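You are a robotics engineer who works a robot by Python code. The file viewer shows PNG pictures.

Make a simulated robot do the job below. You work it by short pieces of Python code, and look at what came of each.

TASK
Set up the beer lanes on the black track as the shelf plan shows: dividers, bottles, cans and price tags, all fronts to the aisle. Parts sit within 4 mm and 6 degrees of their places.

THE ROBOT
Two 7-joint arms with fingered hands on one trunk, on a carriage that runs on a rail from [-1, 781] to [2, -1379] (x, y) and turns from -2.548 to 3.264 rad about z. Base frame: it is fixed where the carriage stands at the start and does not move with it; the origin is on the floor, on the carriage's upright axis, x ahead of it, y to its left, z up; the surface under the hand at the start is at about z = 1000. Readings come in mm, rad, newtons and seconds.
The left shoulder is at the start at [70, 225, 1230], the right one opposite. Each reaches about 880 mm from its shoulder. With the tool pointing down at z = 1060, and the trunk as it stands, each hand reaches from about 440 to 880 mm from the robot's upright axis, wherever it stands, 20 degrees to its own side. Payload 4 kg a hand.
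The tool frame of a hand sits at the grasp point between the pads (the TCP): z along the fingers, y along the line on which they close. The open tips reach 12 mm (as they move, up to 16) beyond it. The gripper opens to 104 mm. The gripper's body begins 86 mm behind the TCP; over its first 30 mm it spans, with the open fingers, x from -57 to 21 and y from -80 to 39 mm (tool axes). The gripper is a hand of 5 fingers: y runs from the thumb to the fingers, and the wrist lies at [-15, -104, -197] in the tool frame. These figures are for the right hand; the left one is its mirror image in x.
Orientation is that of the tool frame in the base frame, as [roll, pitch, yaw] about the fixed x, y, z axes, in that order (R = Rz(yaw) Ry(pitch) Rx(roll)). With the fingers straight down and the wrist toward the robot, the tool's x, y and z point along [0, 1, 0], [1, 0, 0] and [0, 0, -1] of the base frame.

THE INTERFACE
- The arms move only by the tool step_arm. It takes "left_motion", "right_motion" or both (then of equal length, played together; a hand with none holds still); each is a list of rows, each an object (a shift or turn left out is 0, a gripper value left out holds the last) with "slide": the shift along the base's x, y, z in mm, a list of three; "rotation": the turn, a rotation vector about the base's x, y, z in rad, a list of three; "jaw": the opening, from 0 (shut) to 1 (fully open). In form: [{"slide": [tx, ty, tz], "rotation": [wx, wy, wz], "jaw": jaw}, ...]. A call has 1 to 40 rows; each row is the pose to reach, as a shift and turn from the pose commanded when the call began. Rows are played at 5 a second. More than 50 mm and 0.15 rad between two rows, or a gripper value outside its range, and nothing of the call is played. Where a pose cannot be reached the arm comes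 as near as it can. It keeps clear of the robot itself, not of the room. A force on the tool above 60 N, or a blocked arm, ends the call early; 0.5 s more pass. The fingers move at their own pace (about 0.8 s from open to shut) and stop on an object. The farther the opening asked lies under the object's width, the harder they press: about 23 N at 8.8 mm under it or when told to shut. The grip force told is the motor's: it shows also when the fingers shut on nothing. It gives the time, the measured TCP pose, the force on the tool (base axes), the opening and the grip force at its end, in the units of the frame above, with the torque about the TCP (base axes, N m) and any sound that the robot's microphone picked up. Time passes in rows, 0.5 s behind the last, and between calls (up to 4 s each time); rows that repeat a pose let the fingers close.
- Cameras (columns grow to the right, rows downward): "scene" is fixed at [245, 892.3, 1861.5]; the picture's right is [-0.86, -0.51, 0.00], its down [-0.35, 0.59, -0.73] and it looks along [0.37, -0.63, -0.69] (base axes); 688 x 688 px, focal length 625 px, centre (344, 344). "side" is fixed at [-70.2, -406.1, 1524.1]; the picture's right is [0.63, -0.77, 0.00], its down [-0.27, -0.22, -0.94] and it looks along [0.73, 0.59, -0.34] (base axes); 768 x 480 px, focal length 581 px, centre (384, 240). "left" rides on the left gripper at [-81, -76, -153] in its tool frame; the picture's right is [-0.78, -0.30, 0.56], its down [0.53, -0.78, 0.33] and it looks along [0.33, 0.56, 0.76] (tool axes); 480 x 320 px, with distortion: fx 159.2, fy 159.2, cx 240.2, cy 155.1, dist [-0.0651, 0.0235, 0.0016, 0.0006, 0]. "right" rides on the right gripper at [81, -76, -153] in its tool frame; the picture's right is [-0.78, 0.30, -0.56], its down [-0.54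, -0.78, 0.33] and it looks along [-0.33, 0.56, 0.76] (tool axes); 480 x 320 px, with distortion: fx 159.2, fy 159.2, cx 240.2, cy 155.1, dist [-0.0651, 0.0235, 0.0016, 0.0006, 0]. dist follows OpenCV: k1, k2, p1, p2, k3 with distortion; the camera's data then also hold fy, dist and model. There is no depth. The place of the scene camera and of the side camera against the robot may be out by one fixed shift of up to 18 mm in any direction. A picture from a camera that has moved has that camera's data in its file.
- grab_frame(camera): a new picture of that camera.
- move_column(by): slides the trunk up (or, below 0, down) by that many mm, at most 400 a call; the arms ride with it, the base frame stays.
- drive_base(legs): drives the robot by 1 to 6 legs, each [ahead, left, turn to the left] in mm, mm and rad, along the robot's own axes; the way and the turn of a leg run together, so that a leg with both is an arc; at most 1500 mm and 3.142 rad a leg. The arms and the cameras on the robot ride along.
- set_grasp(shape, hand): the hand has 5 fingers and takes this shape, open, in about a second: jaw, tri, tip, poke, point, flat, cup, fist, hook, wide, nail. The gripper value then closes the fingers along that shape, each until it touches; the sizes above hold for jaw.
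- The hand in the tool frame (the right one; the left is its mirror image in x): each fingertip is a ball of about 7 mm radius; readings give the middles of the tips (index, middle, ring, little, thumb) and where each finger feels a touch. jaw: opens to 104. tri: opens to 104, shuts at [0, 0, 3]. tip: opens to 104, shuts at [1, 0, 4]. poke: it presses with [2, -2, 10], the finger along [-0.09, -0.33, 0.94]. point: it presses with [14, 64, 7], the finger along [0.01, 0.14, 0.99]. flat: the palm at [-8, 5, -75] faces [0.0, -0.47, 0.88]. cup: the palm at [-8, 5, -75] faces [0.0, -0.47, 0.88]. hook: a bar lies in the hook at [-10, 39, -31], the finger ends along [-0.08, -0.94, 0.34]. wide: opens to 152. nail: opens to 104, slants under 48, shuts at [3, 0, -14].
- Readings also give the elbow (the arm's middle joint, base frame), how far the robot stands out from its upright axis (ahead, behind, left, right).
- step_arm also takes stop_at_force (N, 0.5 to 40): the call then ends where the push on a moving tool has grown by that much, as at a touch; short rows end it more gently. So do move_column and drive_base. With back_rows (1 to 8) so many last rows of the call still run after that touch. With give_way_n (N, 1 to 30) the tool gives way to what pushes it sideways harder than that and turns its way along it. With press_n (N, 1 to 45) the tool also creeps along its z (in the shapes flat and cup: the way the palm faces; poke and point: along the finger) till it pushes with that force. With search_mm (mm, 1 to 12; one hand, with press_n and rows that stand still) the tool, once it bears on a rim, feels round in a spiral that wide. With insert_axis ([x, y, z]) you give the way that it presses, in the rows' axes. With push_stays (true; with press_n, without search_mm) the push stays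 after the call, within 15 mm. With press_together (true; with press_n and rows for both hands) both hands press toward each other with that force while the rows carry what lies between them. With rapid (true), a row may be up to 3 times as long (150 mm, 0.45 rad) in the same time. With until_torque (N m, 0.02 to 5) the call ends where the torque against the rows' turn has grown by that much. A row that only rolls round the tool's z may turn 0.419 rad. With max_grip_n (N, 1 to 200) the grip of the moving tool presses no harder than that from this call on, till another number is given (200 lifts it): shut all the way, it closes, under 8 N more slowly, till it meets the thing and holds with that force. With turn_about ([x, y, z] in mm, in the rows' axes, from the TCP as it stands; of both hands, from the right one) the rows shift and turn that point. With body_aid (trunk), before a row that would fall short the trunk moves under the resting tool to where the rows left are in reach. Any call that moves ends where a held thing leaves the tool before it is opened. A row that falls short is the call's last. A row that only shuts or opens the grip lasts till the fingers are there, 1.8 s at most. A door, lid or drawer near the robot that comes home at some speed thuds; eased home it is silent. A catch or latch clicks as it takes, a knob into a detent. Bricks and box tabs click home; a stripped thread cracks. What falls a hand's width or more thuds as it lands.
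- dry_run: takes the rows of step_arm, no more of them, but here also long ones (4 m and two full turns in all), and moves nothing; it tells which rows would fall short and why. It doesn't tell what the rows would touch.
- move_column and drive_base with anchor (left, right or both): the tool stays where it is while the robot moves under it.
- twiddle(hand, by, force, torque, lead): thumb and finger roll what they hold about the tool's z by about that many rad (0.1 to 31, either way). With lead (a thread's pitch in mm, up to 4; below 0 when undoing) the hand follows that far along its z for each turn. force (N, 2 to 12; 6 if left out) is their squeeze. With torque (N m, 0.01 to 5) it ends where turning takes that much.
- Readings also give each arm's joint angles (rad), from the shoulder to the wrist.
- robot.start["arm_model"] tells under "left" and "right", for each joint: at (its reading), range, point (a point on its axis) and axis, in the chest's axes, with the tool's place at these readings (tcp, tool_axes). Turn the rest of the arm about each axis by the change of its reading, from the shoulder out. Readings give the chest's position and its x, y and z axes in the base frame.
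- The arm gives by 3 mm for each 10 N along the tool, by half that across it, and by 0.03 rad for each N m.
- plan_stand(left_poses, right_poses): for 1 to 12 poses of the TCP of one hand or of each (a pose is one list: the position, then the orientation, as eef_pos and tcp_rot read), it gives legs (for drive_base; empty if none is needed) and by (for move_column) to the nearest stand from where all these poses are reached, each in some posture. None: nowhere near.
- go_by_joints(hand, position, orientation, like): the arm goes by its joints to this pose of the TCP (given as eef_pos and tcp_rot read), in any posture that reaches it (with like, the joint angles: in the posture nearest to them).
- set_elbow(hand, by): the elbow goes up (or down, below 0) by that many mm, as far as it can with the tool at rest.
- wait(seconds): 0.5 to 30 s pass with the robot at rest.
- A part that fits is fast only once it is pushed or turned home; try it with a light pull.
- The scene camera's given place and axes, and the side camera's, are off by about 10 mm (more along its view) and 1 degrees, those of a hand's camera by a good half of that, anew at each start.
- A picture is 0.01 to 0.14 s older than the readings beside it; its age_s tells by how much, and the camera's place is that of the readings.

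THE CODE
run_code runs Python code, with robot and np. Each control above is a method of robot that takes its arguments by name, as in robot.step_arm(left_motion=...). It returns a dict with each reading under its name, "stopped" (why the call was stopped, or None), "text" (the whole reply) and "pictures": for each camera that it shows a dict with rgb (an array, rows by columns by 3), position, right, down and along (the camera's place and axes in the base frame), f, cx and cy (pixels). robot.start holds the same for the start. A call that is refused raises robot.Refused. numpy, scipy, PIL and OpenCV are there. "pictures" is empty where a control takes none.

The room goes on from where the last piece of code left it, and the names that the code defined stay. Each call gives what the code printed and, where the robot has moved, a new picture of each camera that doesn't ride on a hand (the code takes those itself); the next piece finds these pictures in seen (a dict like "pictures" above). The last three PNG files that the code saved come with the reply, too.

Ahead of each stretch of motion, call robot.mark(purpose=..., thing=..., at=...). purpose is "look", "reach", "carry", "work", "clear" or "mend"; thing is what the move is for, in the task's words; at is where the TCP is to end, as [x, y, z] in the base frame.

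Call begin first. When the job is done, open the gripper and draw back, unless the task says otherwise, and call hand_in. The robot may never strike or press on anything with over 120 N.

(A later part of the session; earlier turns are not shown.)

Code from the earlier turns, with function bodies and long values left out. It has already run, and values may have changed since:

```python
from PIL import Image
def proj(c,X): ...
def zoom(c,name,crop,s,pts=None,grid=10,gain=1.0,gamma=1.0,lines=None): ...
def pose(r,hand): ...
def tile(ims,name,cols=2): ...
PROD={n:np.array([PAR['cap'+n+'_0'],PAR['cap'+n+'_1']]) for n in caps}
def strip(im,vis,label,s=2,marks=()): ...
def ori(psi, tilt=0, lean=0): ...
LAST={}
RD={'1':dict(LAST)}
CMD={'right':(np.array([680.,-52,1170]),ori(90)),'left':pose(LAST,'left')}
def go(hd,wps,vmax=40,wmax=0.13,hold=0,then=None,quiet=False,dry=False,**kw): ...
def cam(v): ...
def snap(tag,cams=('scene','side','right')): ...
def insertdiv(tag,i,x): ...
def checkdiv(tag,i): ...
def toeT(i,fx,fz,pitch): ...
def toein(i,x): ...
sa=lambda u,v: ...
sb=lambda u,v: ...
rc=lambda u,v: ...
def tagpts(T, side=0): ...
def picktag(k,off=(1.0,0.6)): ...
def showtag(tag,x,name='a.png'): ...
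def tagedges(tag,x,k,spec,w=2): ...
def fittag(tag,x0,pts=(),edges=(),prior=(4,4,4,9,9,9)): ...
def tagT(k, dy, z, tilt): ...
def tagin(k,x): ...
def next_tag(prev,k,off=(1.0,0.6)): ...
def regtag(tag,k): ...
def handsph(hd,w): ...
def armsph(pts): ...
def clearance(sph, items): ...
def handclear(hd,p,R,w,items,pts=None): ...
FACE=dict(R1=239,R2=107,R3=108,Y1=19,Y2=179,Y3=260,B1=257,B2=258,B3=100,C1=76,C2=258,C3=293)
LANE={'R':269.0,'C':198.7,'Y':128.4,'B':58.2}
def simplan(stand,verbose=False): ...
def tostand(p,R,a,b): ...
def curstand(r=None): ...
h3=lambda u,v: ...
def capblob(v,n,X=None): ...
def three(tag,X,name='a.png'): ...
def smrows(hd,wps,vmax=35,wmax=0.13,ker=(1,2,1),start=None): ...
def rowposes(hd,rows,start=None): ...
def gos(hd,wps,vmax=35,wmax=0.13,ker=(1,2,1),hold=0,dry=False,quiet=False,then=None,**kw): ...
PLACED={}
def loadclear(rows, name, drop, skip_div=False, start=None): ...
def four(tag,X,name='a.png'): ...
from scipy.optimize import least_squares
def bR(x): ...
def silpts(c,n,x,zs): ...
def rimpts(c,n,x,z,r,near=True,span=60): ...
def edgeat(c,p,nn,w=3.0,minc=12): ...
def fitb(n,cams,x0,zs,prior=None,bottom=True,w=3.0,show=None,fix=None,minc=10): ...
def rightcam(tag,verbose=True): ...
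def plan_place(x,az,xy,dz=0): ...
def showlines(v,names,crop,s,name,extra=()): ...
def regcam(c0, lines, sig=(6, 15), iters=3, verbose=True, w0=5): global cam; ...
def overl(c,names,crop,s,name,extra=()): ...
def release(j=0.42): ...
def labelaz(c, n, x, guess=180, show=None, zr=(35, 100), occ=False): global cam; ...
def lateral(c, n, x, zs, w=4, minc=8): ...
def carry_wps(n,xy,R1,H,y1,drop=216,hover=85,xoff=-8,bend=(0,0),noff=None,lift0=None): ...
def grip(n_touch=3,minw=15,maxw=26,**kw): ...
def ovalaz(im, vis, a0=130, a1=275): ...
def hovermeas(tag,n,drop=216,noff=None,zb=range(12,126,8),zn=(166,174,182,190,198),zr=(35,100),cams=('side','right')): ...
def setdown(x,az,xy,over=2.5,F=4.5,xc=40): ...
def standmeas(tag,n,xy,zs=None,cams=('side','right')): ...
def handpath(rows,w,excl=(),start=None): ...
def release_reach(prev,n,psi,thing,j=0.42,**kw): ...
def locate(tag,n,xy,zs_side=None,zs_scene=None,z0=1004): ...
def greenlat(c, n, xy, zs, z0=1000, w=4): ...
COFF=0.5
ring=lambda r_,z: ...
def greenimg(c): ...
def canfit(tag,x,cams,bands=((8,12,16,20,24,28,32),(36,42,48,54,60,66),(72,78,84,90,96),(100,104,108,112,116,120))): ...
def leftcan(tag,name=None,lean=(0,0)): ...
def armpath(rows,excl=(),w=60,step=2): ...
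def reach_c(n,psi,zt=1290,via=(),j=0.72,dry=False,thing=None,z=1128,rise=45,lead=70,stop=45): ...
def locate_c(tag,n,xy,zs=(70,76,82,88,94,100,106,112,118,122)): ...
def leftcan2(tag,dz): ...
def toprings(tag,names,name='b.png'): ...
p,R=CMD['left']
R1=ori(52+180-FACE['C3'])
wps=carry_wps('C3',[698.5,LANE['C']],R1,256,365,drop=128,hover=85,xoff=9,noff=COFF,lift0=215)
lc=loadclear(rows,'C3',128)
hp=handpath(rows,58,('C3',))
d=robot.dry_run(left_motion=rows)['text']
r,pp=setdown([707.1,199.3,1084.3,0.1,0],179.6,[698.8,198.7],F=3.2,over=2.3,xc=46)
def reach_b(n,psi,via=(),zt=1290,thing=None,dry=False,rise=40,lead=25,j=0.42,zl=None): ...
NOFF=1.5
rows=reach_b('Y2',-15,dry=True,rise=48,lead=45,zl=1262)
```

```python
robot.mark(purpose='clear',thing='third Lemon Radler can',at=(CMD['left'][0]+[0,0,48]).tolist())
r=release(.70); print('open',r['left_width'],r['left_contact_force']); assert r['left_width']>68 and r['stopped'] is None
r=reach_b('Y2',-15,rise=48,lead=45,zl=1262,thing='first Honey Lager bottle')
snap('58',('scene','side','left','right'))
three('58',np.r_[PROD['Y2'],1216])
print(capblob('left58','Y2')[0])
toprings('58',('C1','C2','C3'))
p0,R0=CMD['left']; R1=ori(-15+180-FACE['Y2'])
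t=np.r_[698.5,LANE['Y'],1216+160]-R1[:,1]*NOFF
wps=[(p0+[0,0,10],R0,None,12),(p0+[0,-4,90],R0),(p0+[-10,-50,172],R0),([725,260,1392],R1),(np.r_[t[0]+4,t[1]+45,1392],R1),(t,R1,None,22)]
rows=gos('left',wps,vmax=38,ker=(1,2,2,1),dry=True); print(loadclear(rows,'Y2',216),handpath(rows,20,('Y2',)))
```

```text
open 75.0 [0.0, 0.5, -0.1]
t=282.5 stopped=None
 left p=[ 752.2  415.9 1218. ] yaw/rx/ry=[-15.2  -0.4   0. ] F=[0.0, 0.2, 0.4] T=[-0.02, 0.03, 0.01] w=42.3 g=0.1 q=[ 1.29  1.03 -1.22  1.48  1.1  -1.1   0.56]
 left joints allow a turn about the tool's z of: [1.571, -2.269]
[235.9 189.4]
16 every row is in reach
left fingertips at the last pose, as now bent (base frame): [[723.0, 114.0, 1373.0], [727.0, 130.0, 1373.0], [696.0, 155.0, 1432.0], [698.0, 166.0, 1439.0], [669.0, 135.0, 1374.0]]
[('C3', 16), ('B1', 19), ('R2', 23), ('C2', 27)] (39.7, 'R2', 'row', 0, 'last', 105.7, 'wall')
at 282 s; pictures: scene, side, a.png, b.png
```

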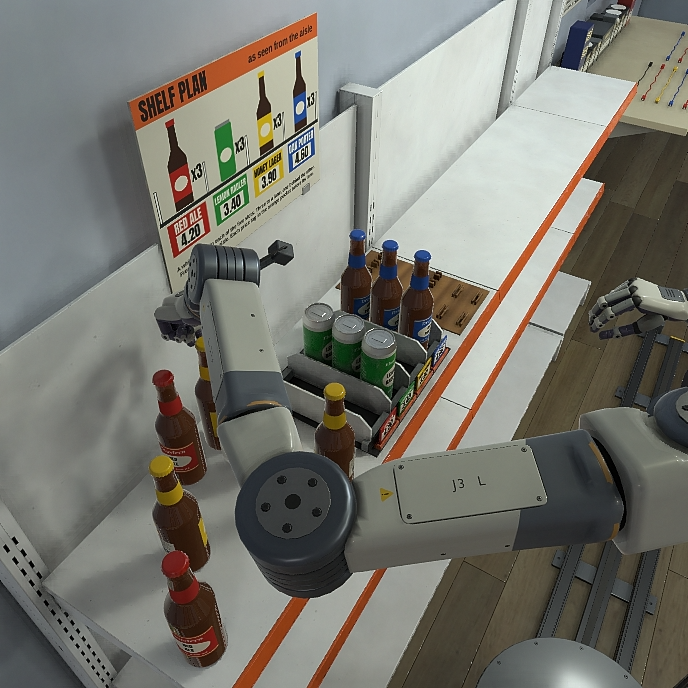

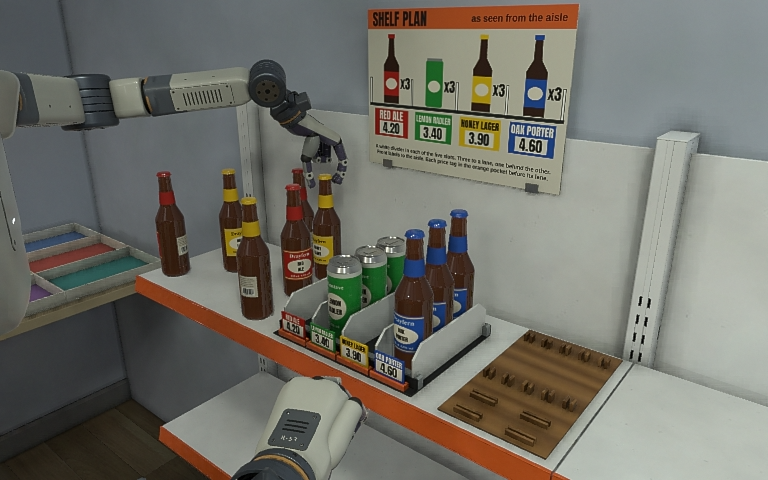

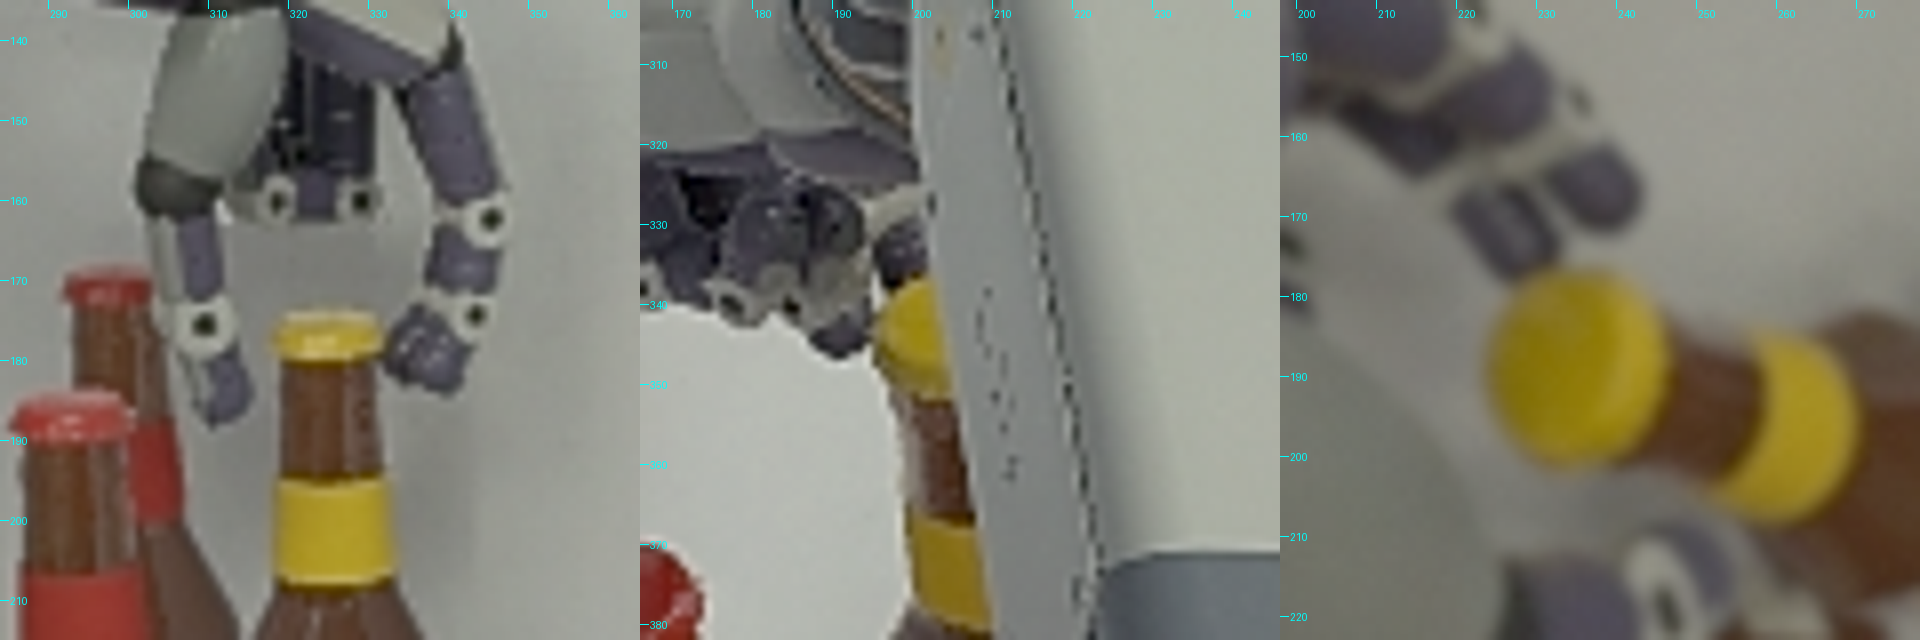

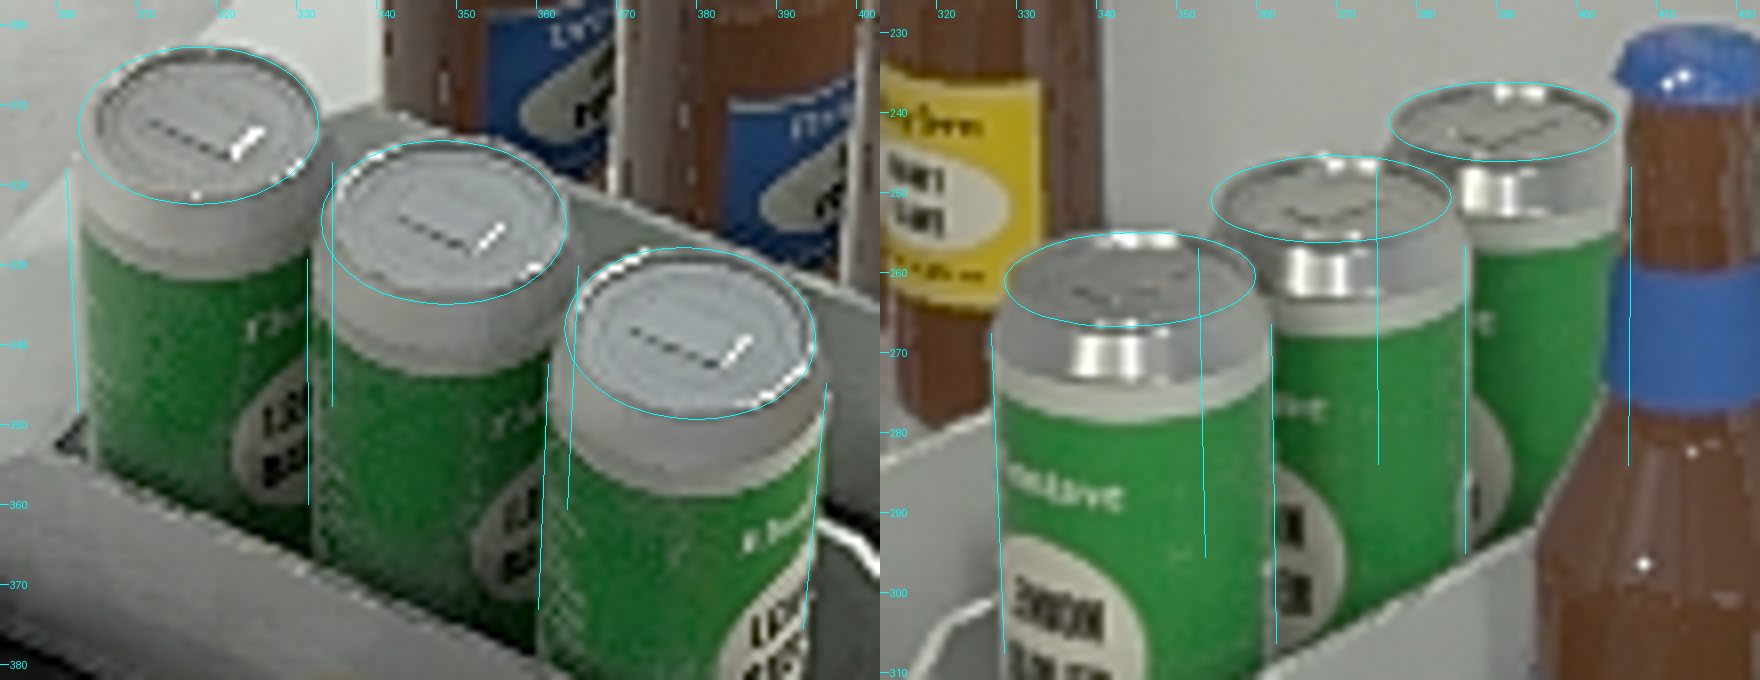

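```python
PROD['C3']=np.array([698.0,198.2]); PROD['C2']=np.array([637.6,197.8])
if grip(minw=13):
    robot.mark(purpose='carry',thing='first Honey Lager bottle to the back of its lane',at=[698.5,LANE['Y'],1220])
    r=gos('left',wps,vmax=38,ker=(1,2,2,1),hold=1)
    x,out=hovermeas('59','Y2',cams=('side','right','scene'))
```

```text
grip w=18.9 g=13.8 [[-5.9, 12.7, 4.1], [6.2, 12.0, 3.7], None, None, [0.4, -10.3, 2.8]] [-1.2, 0.4, 0.1]
t=288.0 stopped=None
 left p=[ 696.5  127.2 1375.8] yaw/rx/ry=[-14.1  -0.2  -0.3] F=[-0.2, -0.9, -5.5] T=[0.01, 0.0, 0.0] w=16.4 g=19.5 q=[ 1.64  0.36 -1.25  1.25  0.99 -1.53  0.91]
 left_touch: [[-7.6, 11.8, 4.3], [5.5, 13.2, 7.6], None, None, [-0.9, -11.1, 3.0]]
 left joints allow a turn about the tool's z of: [1.571, -1.222]
side dir [0.57, -0.82] low/mid/top [np.float64(2.2), np.float64(2.1), np.float64(0.7)] width [np.float64(-0.3), np.float64(-0.2), np.float64(2.5)] [(3, 7), (8, 8), (5, 5)]
right dir [0.28, -0.96] low/mid/top [np.float64(nan), np.float64(5.2), np.float64(3.1)] width [np.float64(nan), np.float64(0.4), np.float64(-0.6)] [(0, 7), (8, 6), (2, 4)]
scene dir [-0.86, -0.51] low/mid/top [np.float64(nan), np.float64(nan), np.float64(nan)] width [np.float64(nan), np.float64(nan), np.float64(nan)] [(0, 0), (0, 5), (0, 5)]
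oval (np.float64(130.0), np.float64(234.0))
at 288 s; pictures: scene, side, a.png
```

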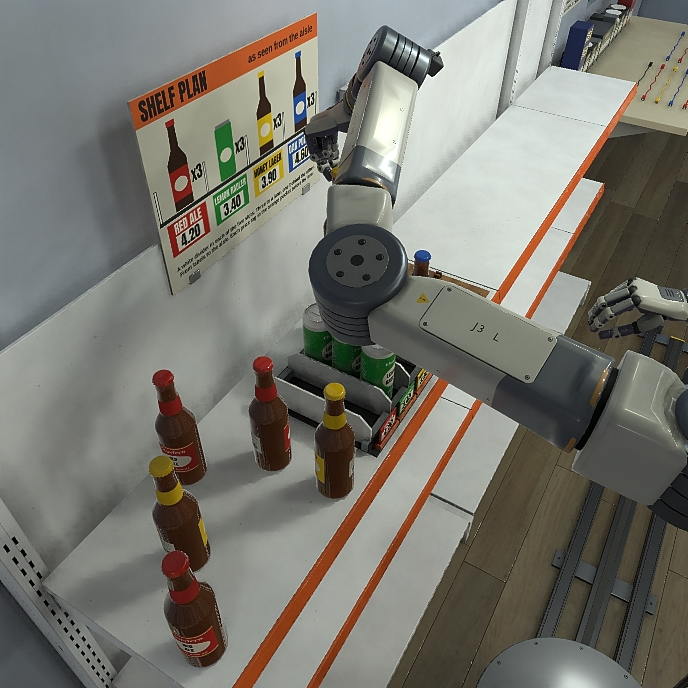

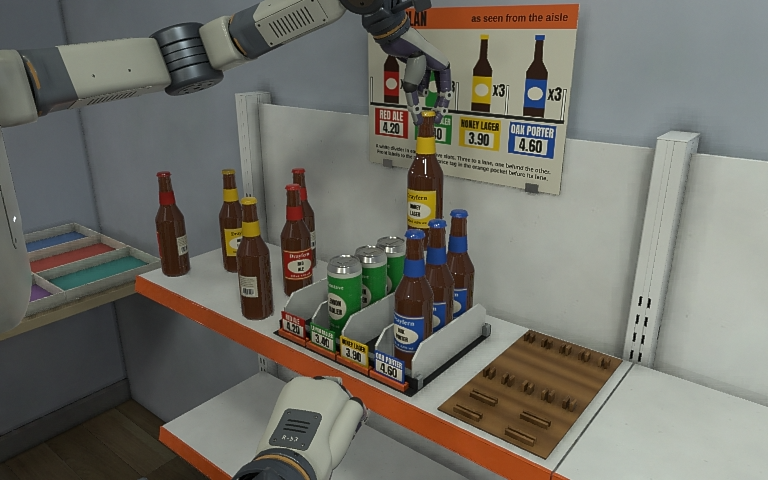

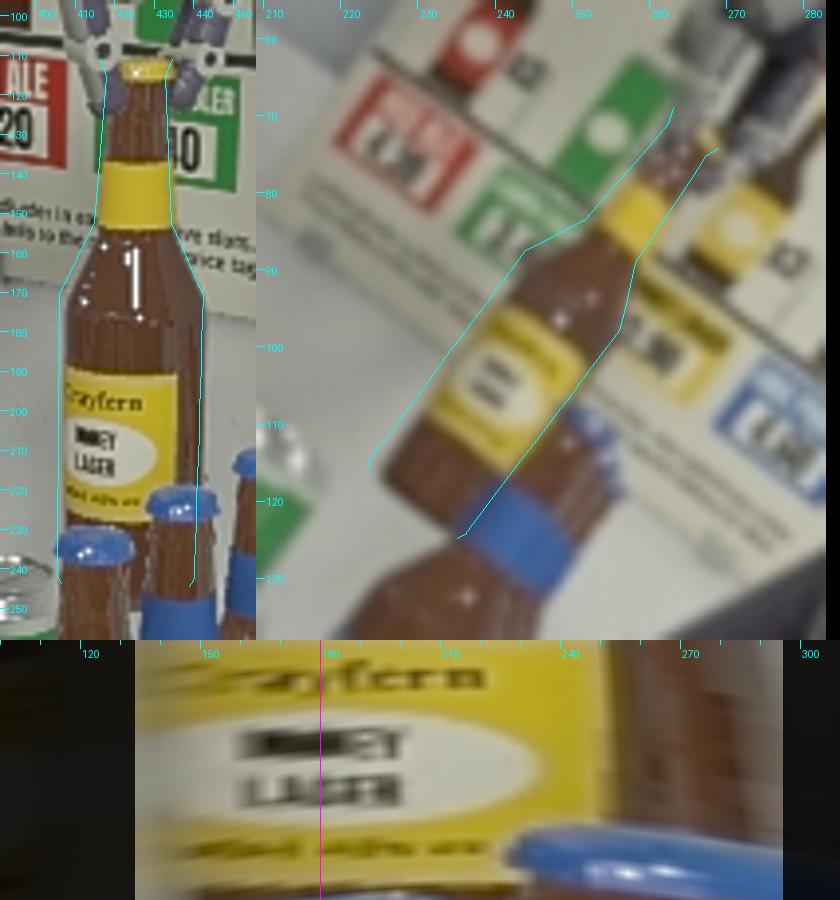

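```python
def sided(c,n,x,zs,w=4,minc=6):
    P,N=silpts(c,n,x,zs); U=proj(c,P); Ua=proj(c,P+[0,0,1])-U; Un=proj(c,P+N)-U; e=[]
    for i in range(len(P)):
        tt=Ua[i]/np.linalg.norm(Ua[i]); nn=np.array([-tt[1],tt[0]]); nn*=np.sign(nn@Un[i]); s=edgeat(c,U[i],nn,w,minc)
        e.append(np.nan if s is None else s/abs(nn@Un[i]))
    e=np.array(e); return e[::2],-e[1::2]
def blueimg(c):
    c2=dict(c); c2['rgb']=np.repeat(np.asarray(c['rgb'],float)[...,2:3],3,-1); return c2
zs=[8,16,24,32,45,60,75,90,104,114,124,166,174,182,190,198,206]
cr=rightcam('59')
print(zs)
for nm,c in(('side',cam('side59')),('right',cr)):
    a,b=sided(blueimg(c),'Y2',x,zs); print(nm,'R',a.round(1).tolist()); print(nm,'L',b.round(1).tolist())
def leftbot(tag,dz=0):
    c=cam('left'+tag); p,R=pose(RD[tag],'left'); sh=np.array([235.2,186.5])-proj(c,p+R@[0,2.3,-8])[0]
    a=np.radians(np.arange(0,361,10)); ring=lambda r_,z:proj(c,p+np.c_[r_*np.cos(a),1+r_*np.sin(a),z+0*a]@R.T)+sh
    return zoom(c,None,(215,165,325,235),8,lines=[ring(14.5,-11),ring(30,86),ring(30,212)],gamma=.7)
tile([leftbot('58'),leftbot('59'),leftbot('41'),leftbot('42')],'a.png')
```

```text
right 14 [-0.4, 1.4, 2.4, -3.5, 3.2, 2.7] rms 0.14
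[8, 16, 24, 32, 45, 60, 75, 90, 104, 114, 124, 166, 174, 182, 190, 198, 206]
side R [nan, nan, nan, 7.4, 2.2, 2.2, 2.3, 2.0, 1.7, 1.6, 1.1, 2.5, 2.0, 3.1, 3.5, 3.8, 0.9]
side L [2.0, -0.9, 2.5, 3.4, 2.5, 7.1, 1.8, 1.9, 2.5, 2.5, 3.1, 1.3, 0.9, -1.6, -2.4, -3.0, -5.3]
right R [-3.9, -3.2, -2.3, -1.5, -9.4, nan, 10.0, 4.9, 4.0, 2.8, 3.2, 0.2, 3.4, 3.2, 2.3, 2.0, 7.8]
right L [6.9, 6.4, 6.2, 6.2, 5.4, 2.8, 2.1, 4.6, 4.3, 5.4, nan, 4.0, 4.3, 4.3, 4.1, -10.7, -12.2]
at 288 s; pictures: a.png
```

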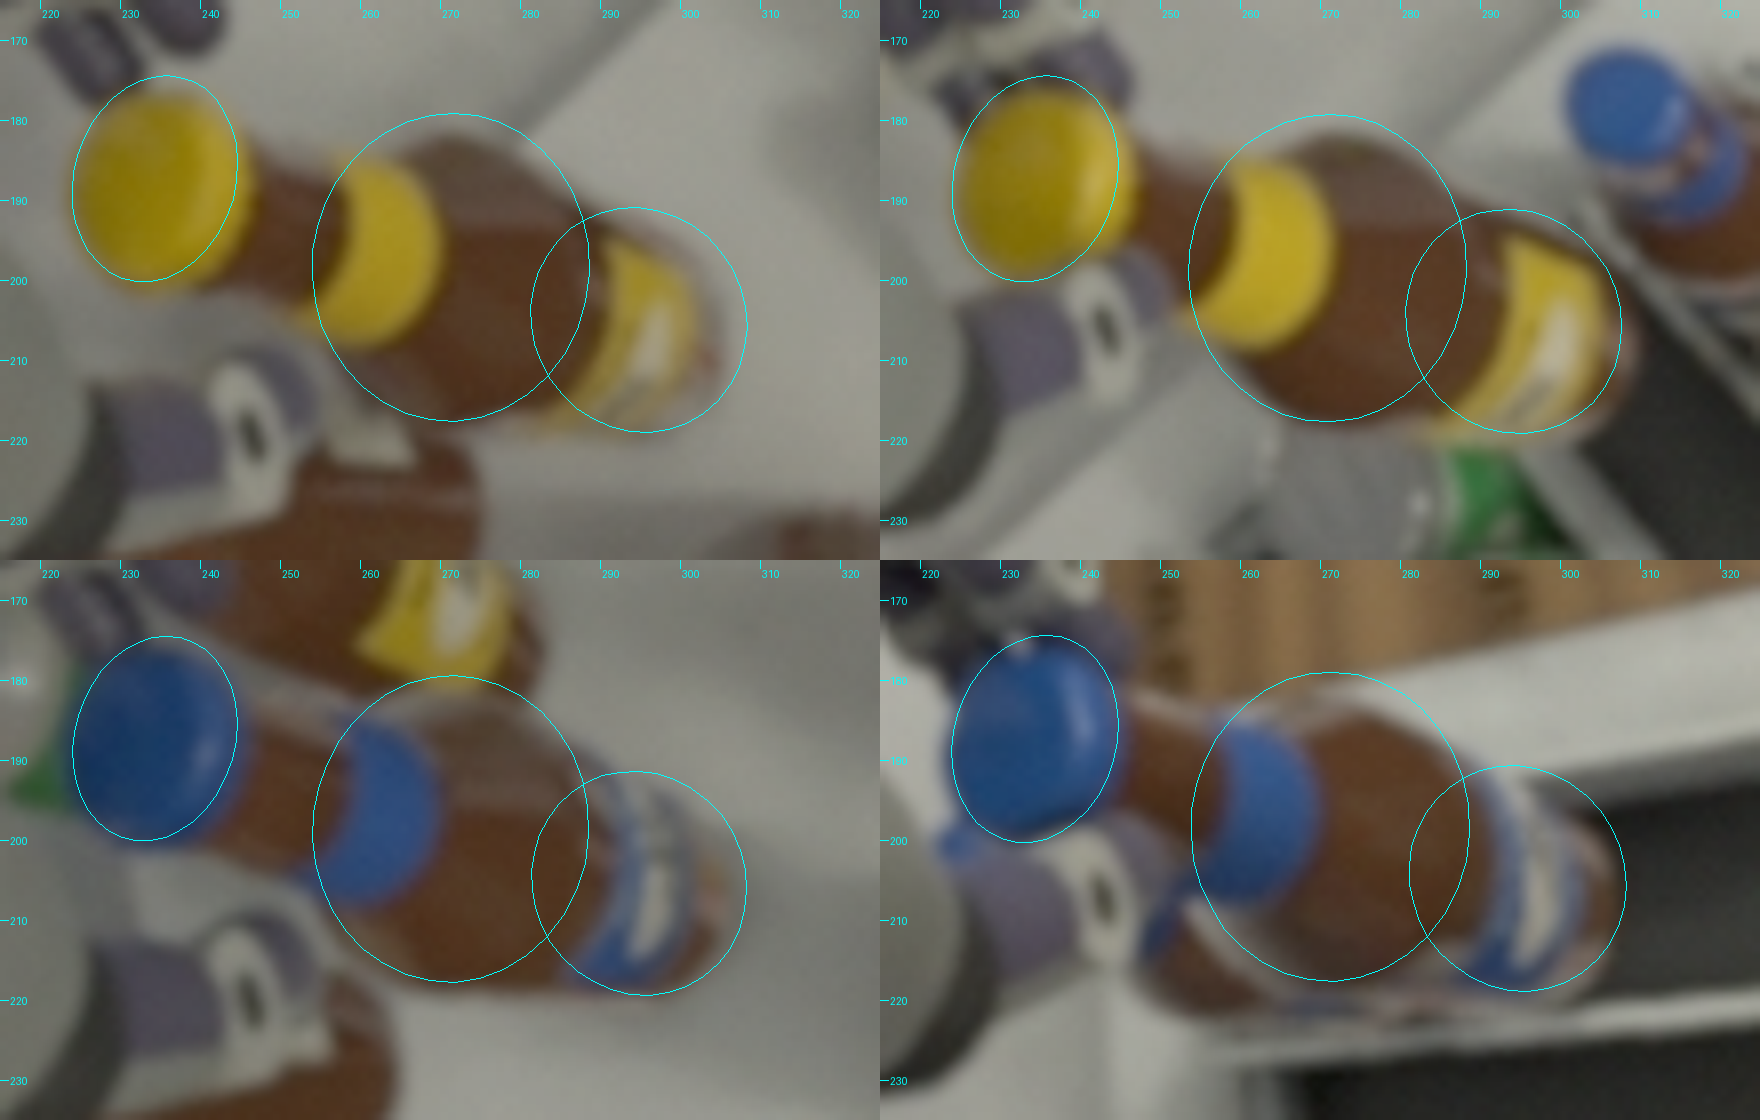

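```python
xb=np.array([698.5-7.3,128.4-8.0,1159.5,1.6,1.45])
pp,Rp=plan_place(xb,181.3,[698.5,128.4]); p0=CMD['left'][0]; print(p0,pp)
r=go('left',[(np.r_[pp[:2],p0[2]-14],Rp,None,8),(pp+[0,0,80],Rp,None,20)],wmax=.03,hold=1)
snap('60',('scene','side','left','right')); cr=rightcam('60')
x=np.r_[698.5,128.4,1084,0,0]
for nm,c in(('side',cam('side60')),('right',cr),('scene',cam('scene60'))):
    a,b=sided(blueimg(c),'Y2',x,zs); print(nm,'R',a.round(1).tolist()); print(nm,'L',b.round(1).tolist())
def outl(c,n,x,h=560):
    Hh=227 if n[0]!='C' else 145
    U=proj(c,silpts(c,n,x,np.r_[0,4,np.arange(10,Hh,10),Hh-.1])[0]); lo=(U.min(0)-14).astype(int); hi=(U.max(0)+14).astype(int)
    return zoom(c,None,(lo[0],lo[1],hi[0],hi[1]),h/(hi-lo)[1],lines=[U[::2],U[1::2]],gamma=.7)
tile([leftbot('59'),leftbot('60'),outl(cam('side60'),'Y2',x),outl(cr,'Y2',x)],'a.png')
```

```text
[ 697.   128.8 1376. ] [ 698.4  131.3 1220.7]
t=289.6 stopped=None
 left p=[ 696.9  131.1 1302.2] yaw/rx/ry=[-15.3   1.   -1.4] F=[0.5, -0.1, -5.8] T=[0.01, 0.01, 0.0] w=16.4 g=20.1 q=[ 1.53  0.41 -1.31  1.34  0.91 -1.44  0.96]
 left_touch: [[-7.6, 12.6, 4.9], [5.5, 12.9, 6.0], None, None, [-0.7, -11.2, 2.6]]
 left joints allow a turn about the tool's z of: [1.745, -1.396]
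right 12 [-0.3, 1.0, 3.3, -4.0, 4.1, 2.7] rms 0.15
side R [nan, 6.9, 5.1, -2.2, nan, nan, 1.5, nan, nan, -4.8, -1.7, -0.5, -0.8, -1.1, -1.3, -2.2, -1.9]
side L [-4.7, -1.9, nan, nan, 5.0, 1.0, -0.1, -1.0, -0.5, -0.9, -0.6, -1.9, -1.5, -2.0, -1.0, -0.8, 5.9]
right R [nan, nan, nan, nan, nan, 15.1, nan, 2.1, 2.2, -5.8, -6.4, -0.5, -1.0, -0.4, -0.9, -2.0, 7.9]
right L [2.2, 1.8, 1.9, 1.6, 0.8, -1.0, -1.6, 0.3, 0.5, 1.1, 1.4, -1.5, -1.3, -0.9, -0.1, 1.9, 1.5]
scene R [nan, 5.7, nan, 5.8, nan, -5.8, nan, nan, -7.0, nan, nan, nan, nan, nan, nan, nan, nan]
scene L [nan, nan, nan, nan, nan, nan, 1.5, nan, nan, -3.4, -3.1, nan, nan, nan, nan, -2.3, -0.9]
at 290 s; pictures: scene, side, a.png
```

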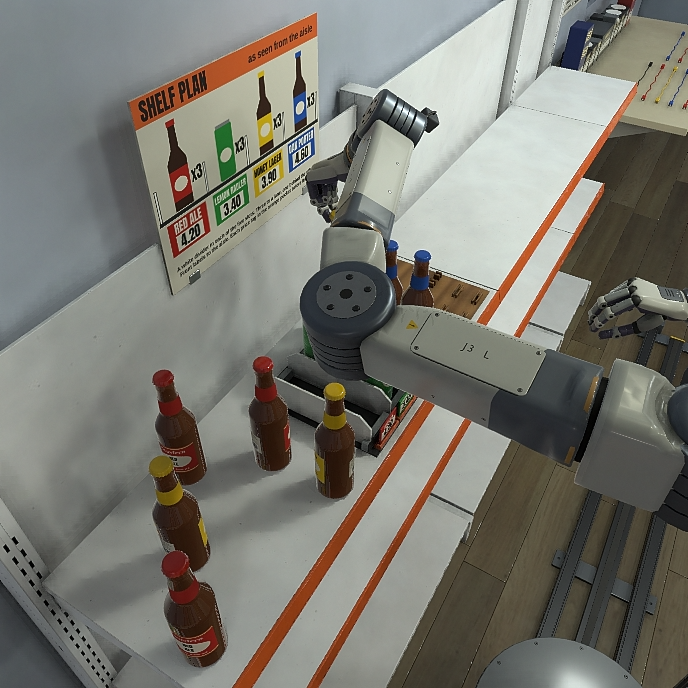

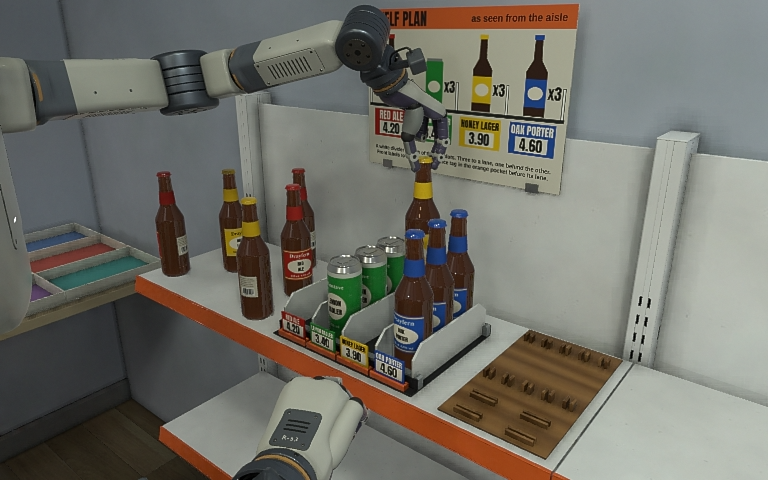

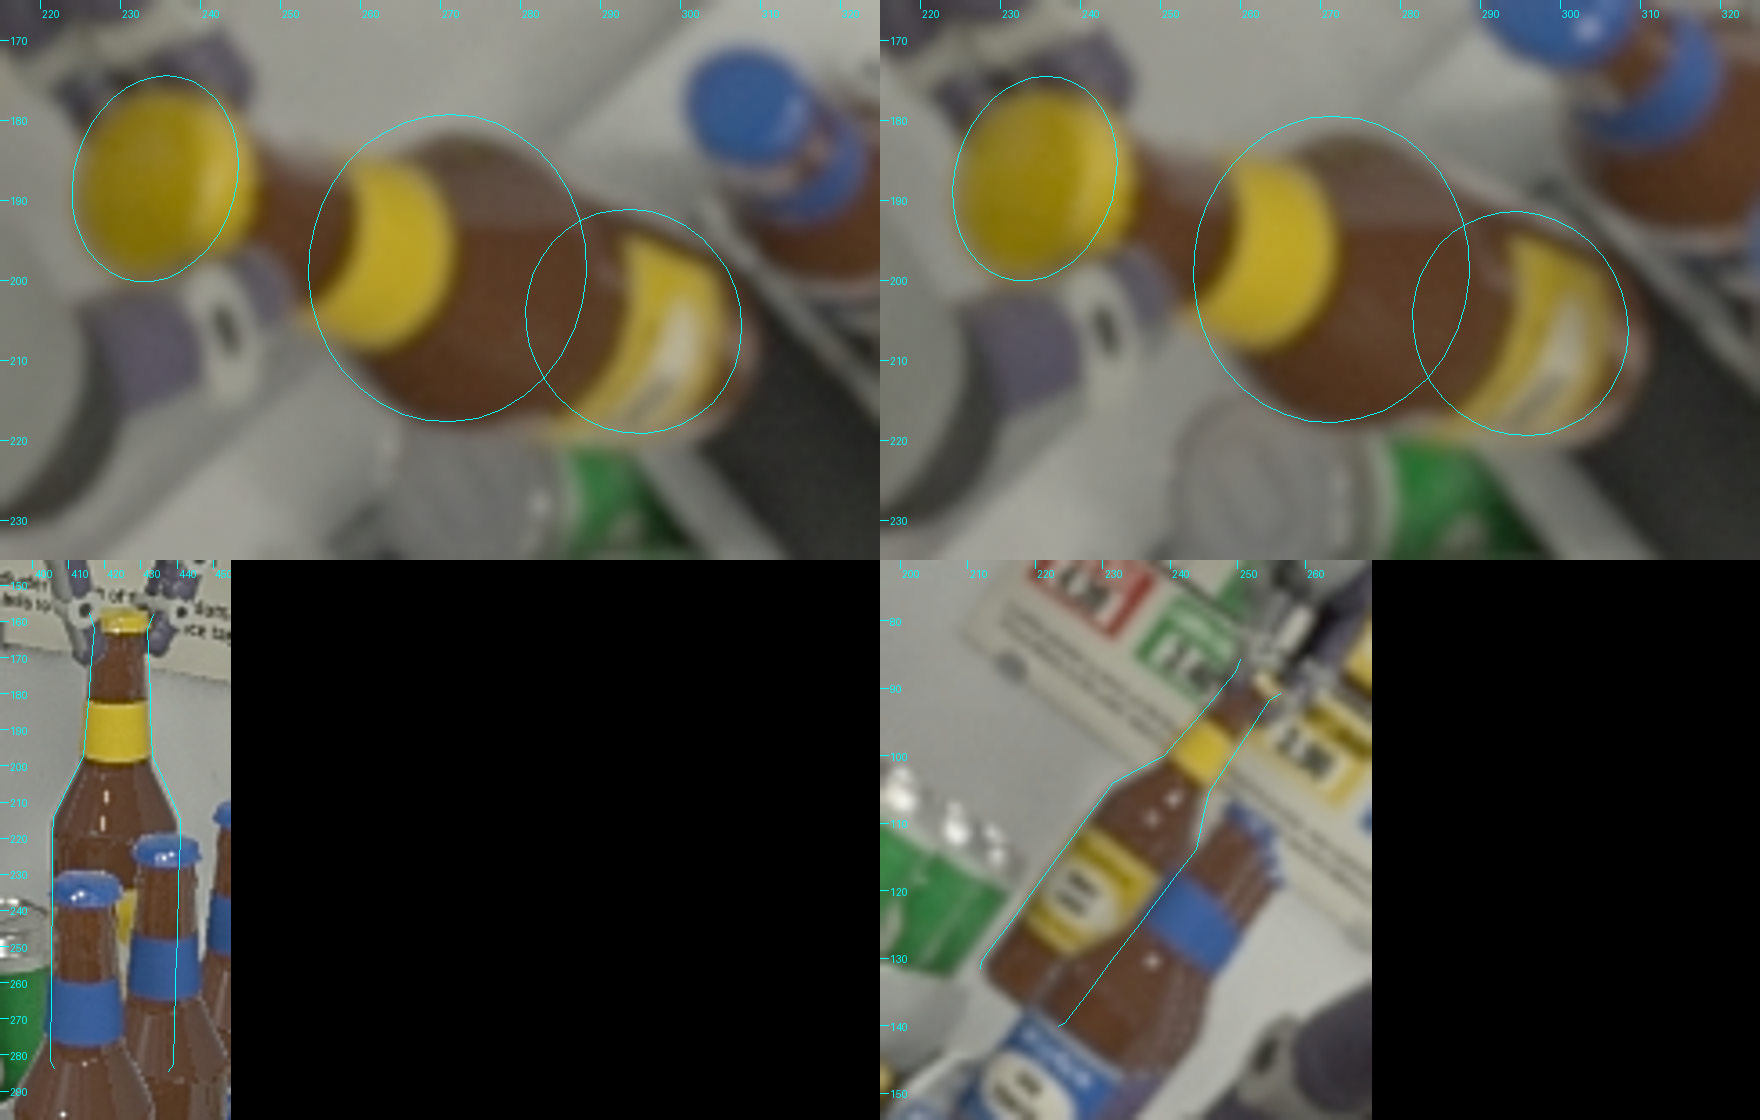

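```python
def lower(dxy=(0,0),zf=None,over=2.5,F=4.5,pp=None):
    p0,R=CMD['left']; q=np.r_[p0[:2]+np.array(dxy),pp[2]]
    w=[(np.r_[q[:2],p0[2]-10],R,None,8),(q+[0,0,6],R,None,12),(q+[0,0,-over],R,None,2.2)]
    r=go('left',w,stop_at_force=F,quiet=True); p,_=pose(r,'left'); print('plan',q,'read',p,r['left_contact_force'],'w',r['left_width'],(r['stopped'] or '')[:18])
    if r['stopped'] is not None and p[2]<q[2]+8: CMD['left']=(np.r_[q[:2],p[2]],R)
    return r
r=lower((2,0.8),pp=pp)
snap('61',('scene','side','left','right')); cr=rightcam('61')
x=np.r_[698.5,128.4,1004,0,0]
for nm,c in(('side',cam('side61')),('right',cr)):
    a,b=sided(blueimg(c),'Y2',x,zs[6:]); print(nm,'R',a.round(1).tolist()); print(nm,'L',b.round(1).tolist())
tile([leftbot('60'),leftbot('61'),outl(cam('side61'),'Y2',x),outl(cr,'Y2',x)],'a.png')
PROD['Y2']=np.array([698.5,128.4]); PLACED['Y2']=1
rows=reach_b('Y3',10,dry=True); print(handpath(rows,43,('Y2','Y3')),armpath(rows))
```

```text
plan [ 700.4  132.1 1220.7] read [ 701.2  131.3 1222.1] [-0.4, 0.6, -4.7] w 16.4 stopped in row 12 
right 11 [-0.1, 0.8, 2.1, -2.9, 2.6, 3.4] rms 0.18
side R [1.5, nan, 5.1, nan, nan, nan, -6.7, -6.3, 4.5, -3.8, -1.6]
side L [nan, -3.5, nan, nan, nan, -3.0, 0.0, -1.0, -0.4, -0.4, nan]
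right R [-15.7, nan, nan, nan, nan, -1.9, -2.1, -2.2, -3.1, -3.4, 2.6]
right L [-1.7, -0.5, -0.1, 0.1, 0.4, -2.1, -2.1, -1.9, -0.8, -0.5, -2.8]
21 every row is in reach
left fingertips at the last pose, as now bent (base frame): [[674.0, 603.0, 1212.0], [672.0, 622.0, 1212.0], [650.0, 634.0, 1280.0], [645.0, 645.0, 1285.0], [643.0, 608.0, 1212.0]]
(38.1, 'B1', 'row', 0, 'last', 85.1, 'R3') (128.4, 'Y1', 0)
at 294 s; pictures: scene, side, a.png
```

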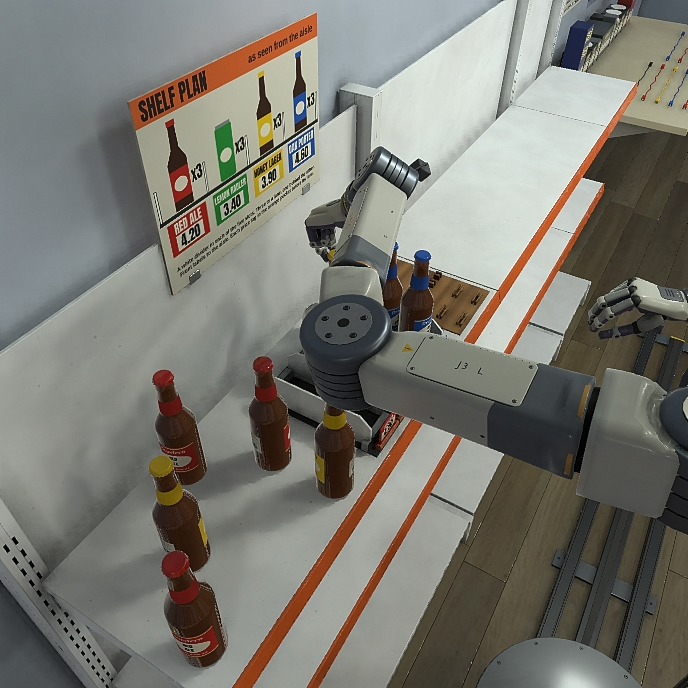

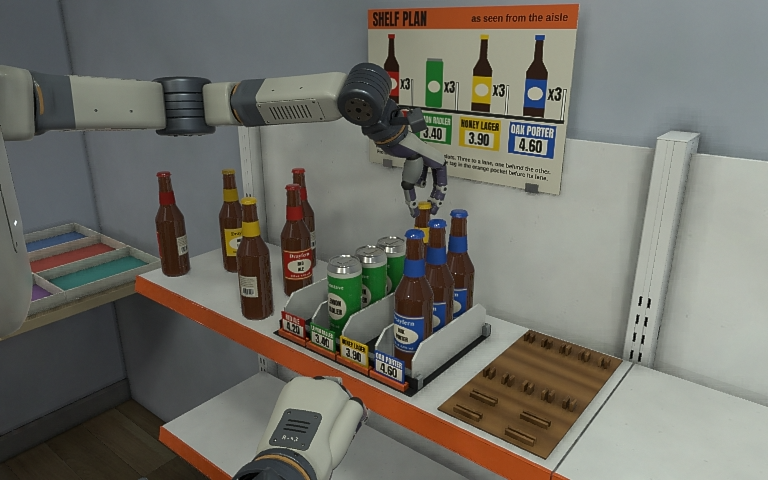

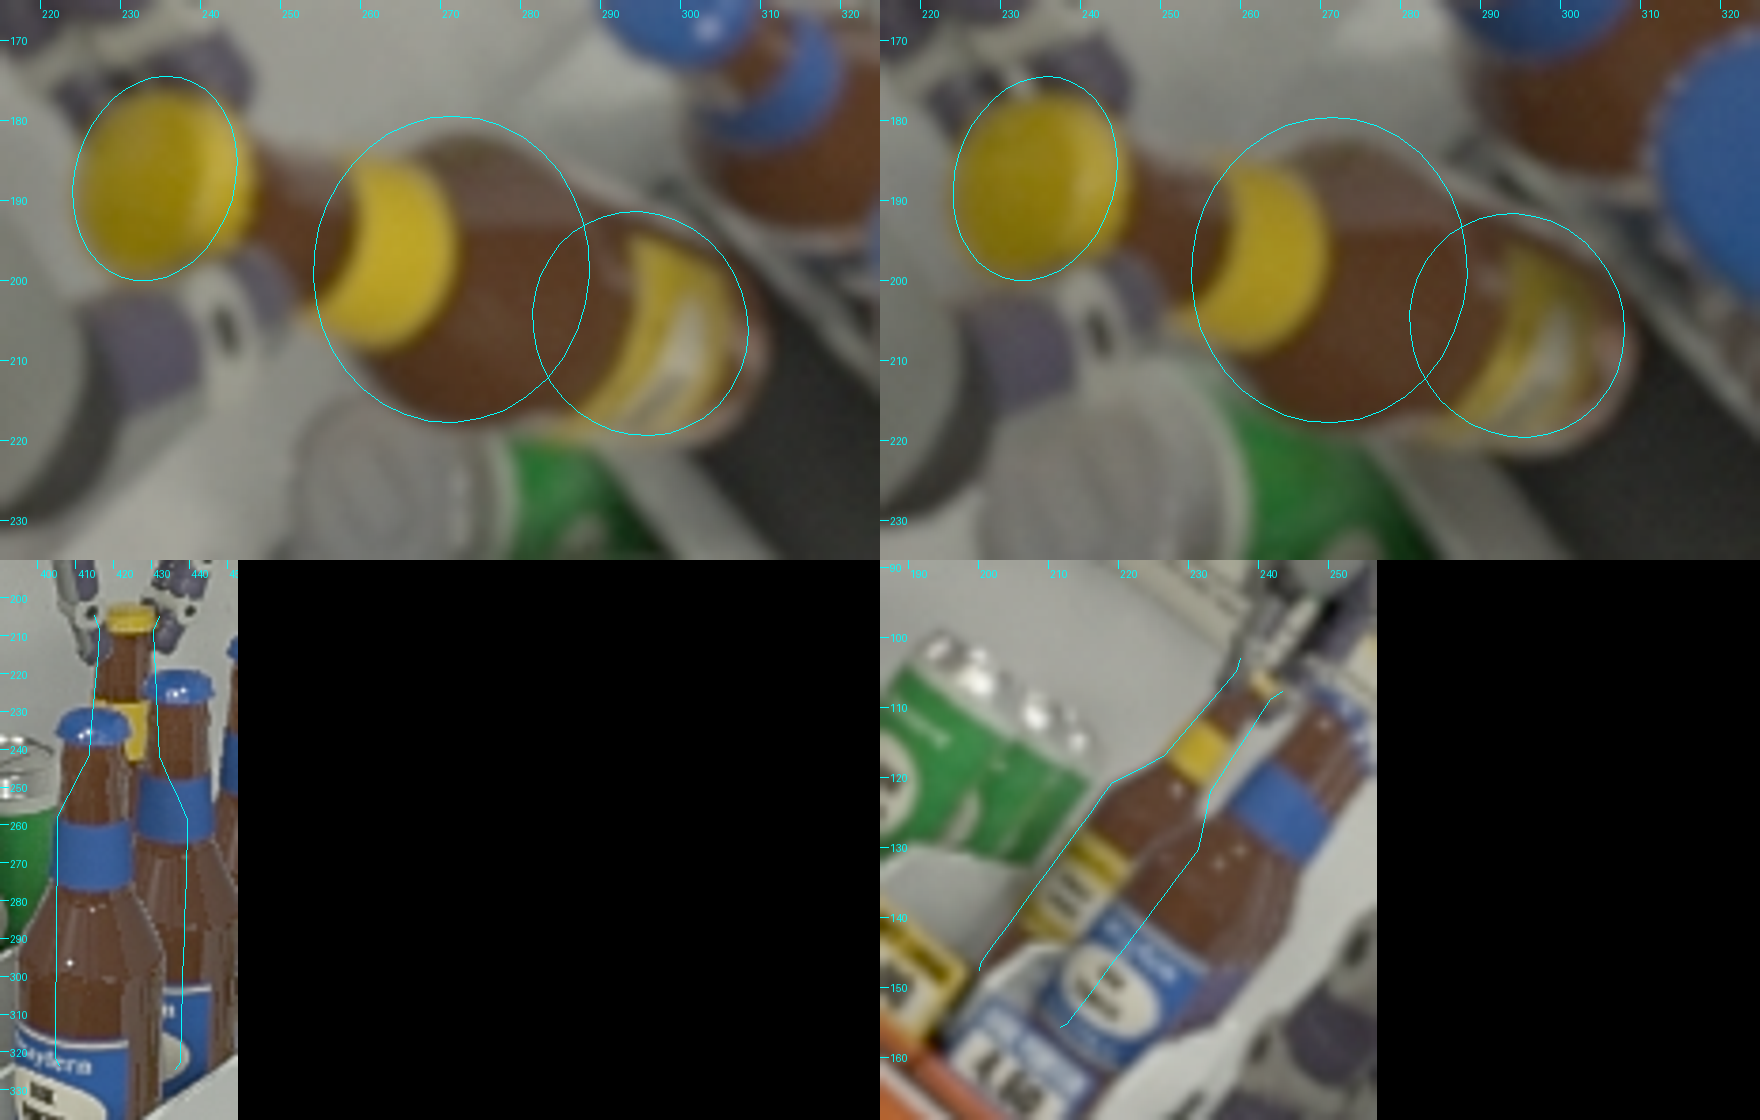

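```python
def release(j=0.42,dz=None):
    p,R=CMD['left']
    if dz is None: dz=float(np.clip(LAST['left_contact_force'][2]*.3+.3,-1.4,0))
    w=[(p+[0,0,dz],R,j)] if dz>-.6 else [(p+[0,0,dz],R),(p+[0,0,dz],R,j)]
    if len(w)==1: return go('left',[(p,R,j)],quiet=True)
    return go('left',[(p+[0,0,dz],R)],then=j,quiet=True)
NOFF=1.8
r=release_reach('first Honey Lager bottle','Y3',10,'second Honey Lager bottle')
snap('62',('scene','side','left','right'))
three('62',np.r_[PROD['Y3'],1216])
print(capblob('left62','Y3')[0])
def capxy(tag,n):
    X=np.r_[PROD[n],1228]; u1,u0,a1=capblob('scene'+tag,n,X); u2,u3,a2=capblob('side'+tag,n,X)
    f=lambda q:np.r_[proj(cam('scene'+tag),np.r_[q,1228])[0]+[.4,.2]-u1,(proj(cam('side'+tag),np.r_[q,1228])[0]+[.05,.3]-u2)[0]]
    S=least_squares(f,PROD[n]); print(n,'cap',S.x.round(1),S.fun.round(2),round(a1,2),round(a2,2)); return S.x
q=capxy('62','Y2'); capxy('62','B1')
ims=[]
for k in('scene62',):
    im,vis=labelaz(cam(k),'Y2',np.r_[q,1004,0,0]); ims.append(strip(im,vis,k,s=4,marks=[128.5,180,231.5]).crop((320,0,1120,260)))
im,vis=labelaz(rightcam('62',False),'Y2',np.r_[q,1004,0,0]); ims.append(strip(im,vis,'right',s=4,marks=[128.5,180,231.5]).crop((320,0,1120,260)))
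ims+=[outl(cam('scene62'),'Y2',np.r_[q,1004,0,0],400),outl(cam('side62'),'Y2',np.r_[q,1004,0,0],400)]
tile(ims,'b.png',2)
```

```text
open 43.7 [-0.6, 0.1, -0.3]
t=300.9 stopped=None
 left p=[ 658.1  609.8 1214.3] yaw/rx/ry=[ 9.8 -0.3 -0.5] F=[0.4, -0.9, -0.4] T=[-0.04, -0.02, 0.04] w=43.7 g=0.1 q=[ 1.22  1.57 -1.26  1.83  1.06 -1.08  0.92]
 left joints allow a turn about the tool's z of: [3.142, -2.618]
[234.7 188.7]
Y2 cap [702.1 132.6] [-0.  -0.6 -0.3] 0.7 0.49
B1 cap [701.6  59.7] [0. 0. 0.] 0.75 0.51
at 301 s; pictures: scene, side, a.png, b.png
```

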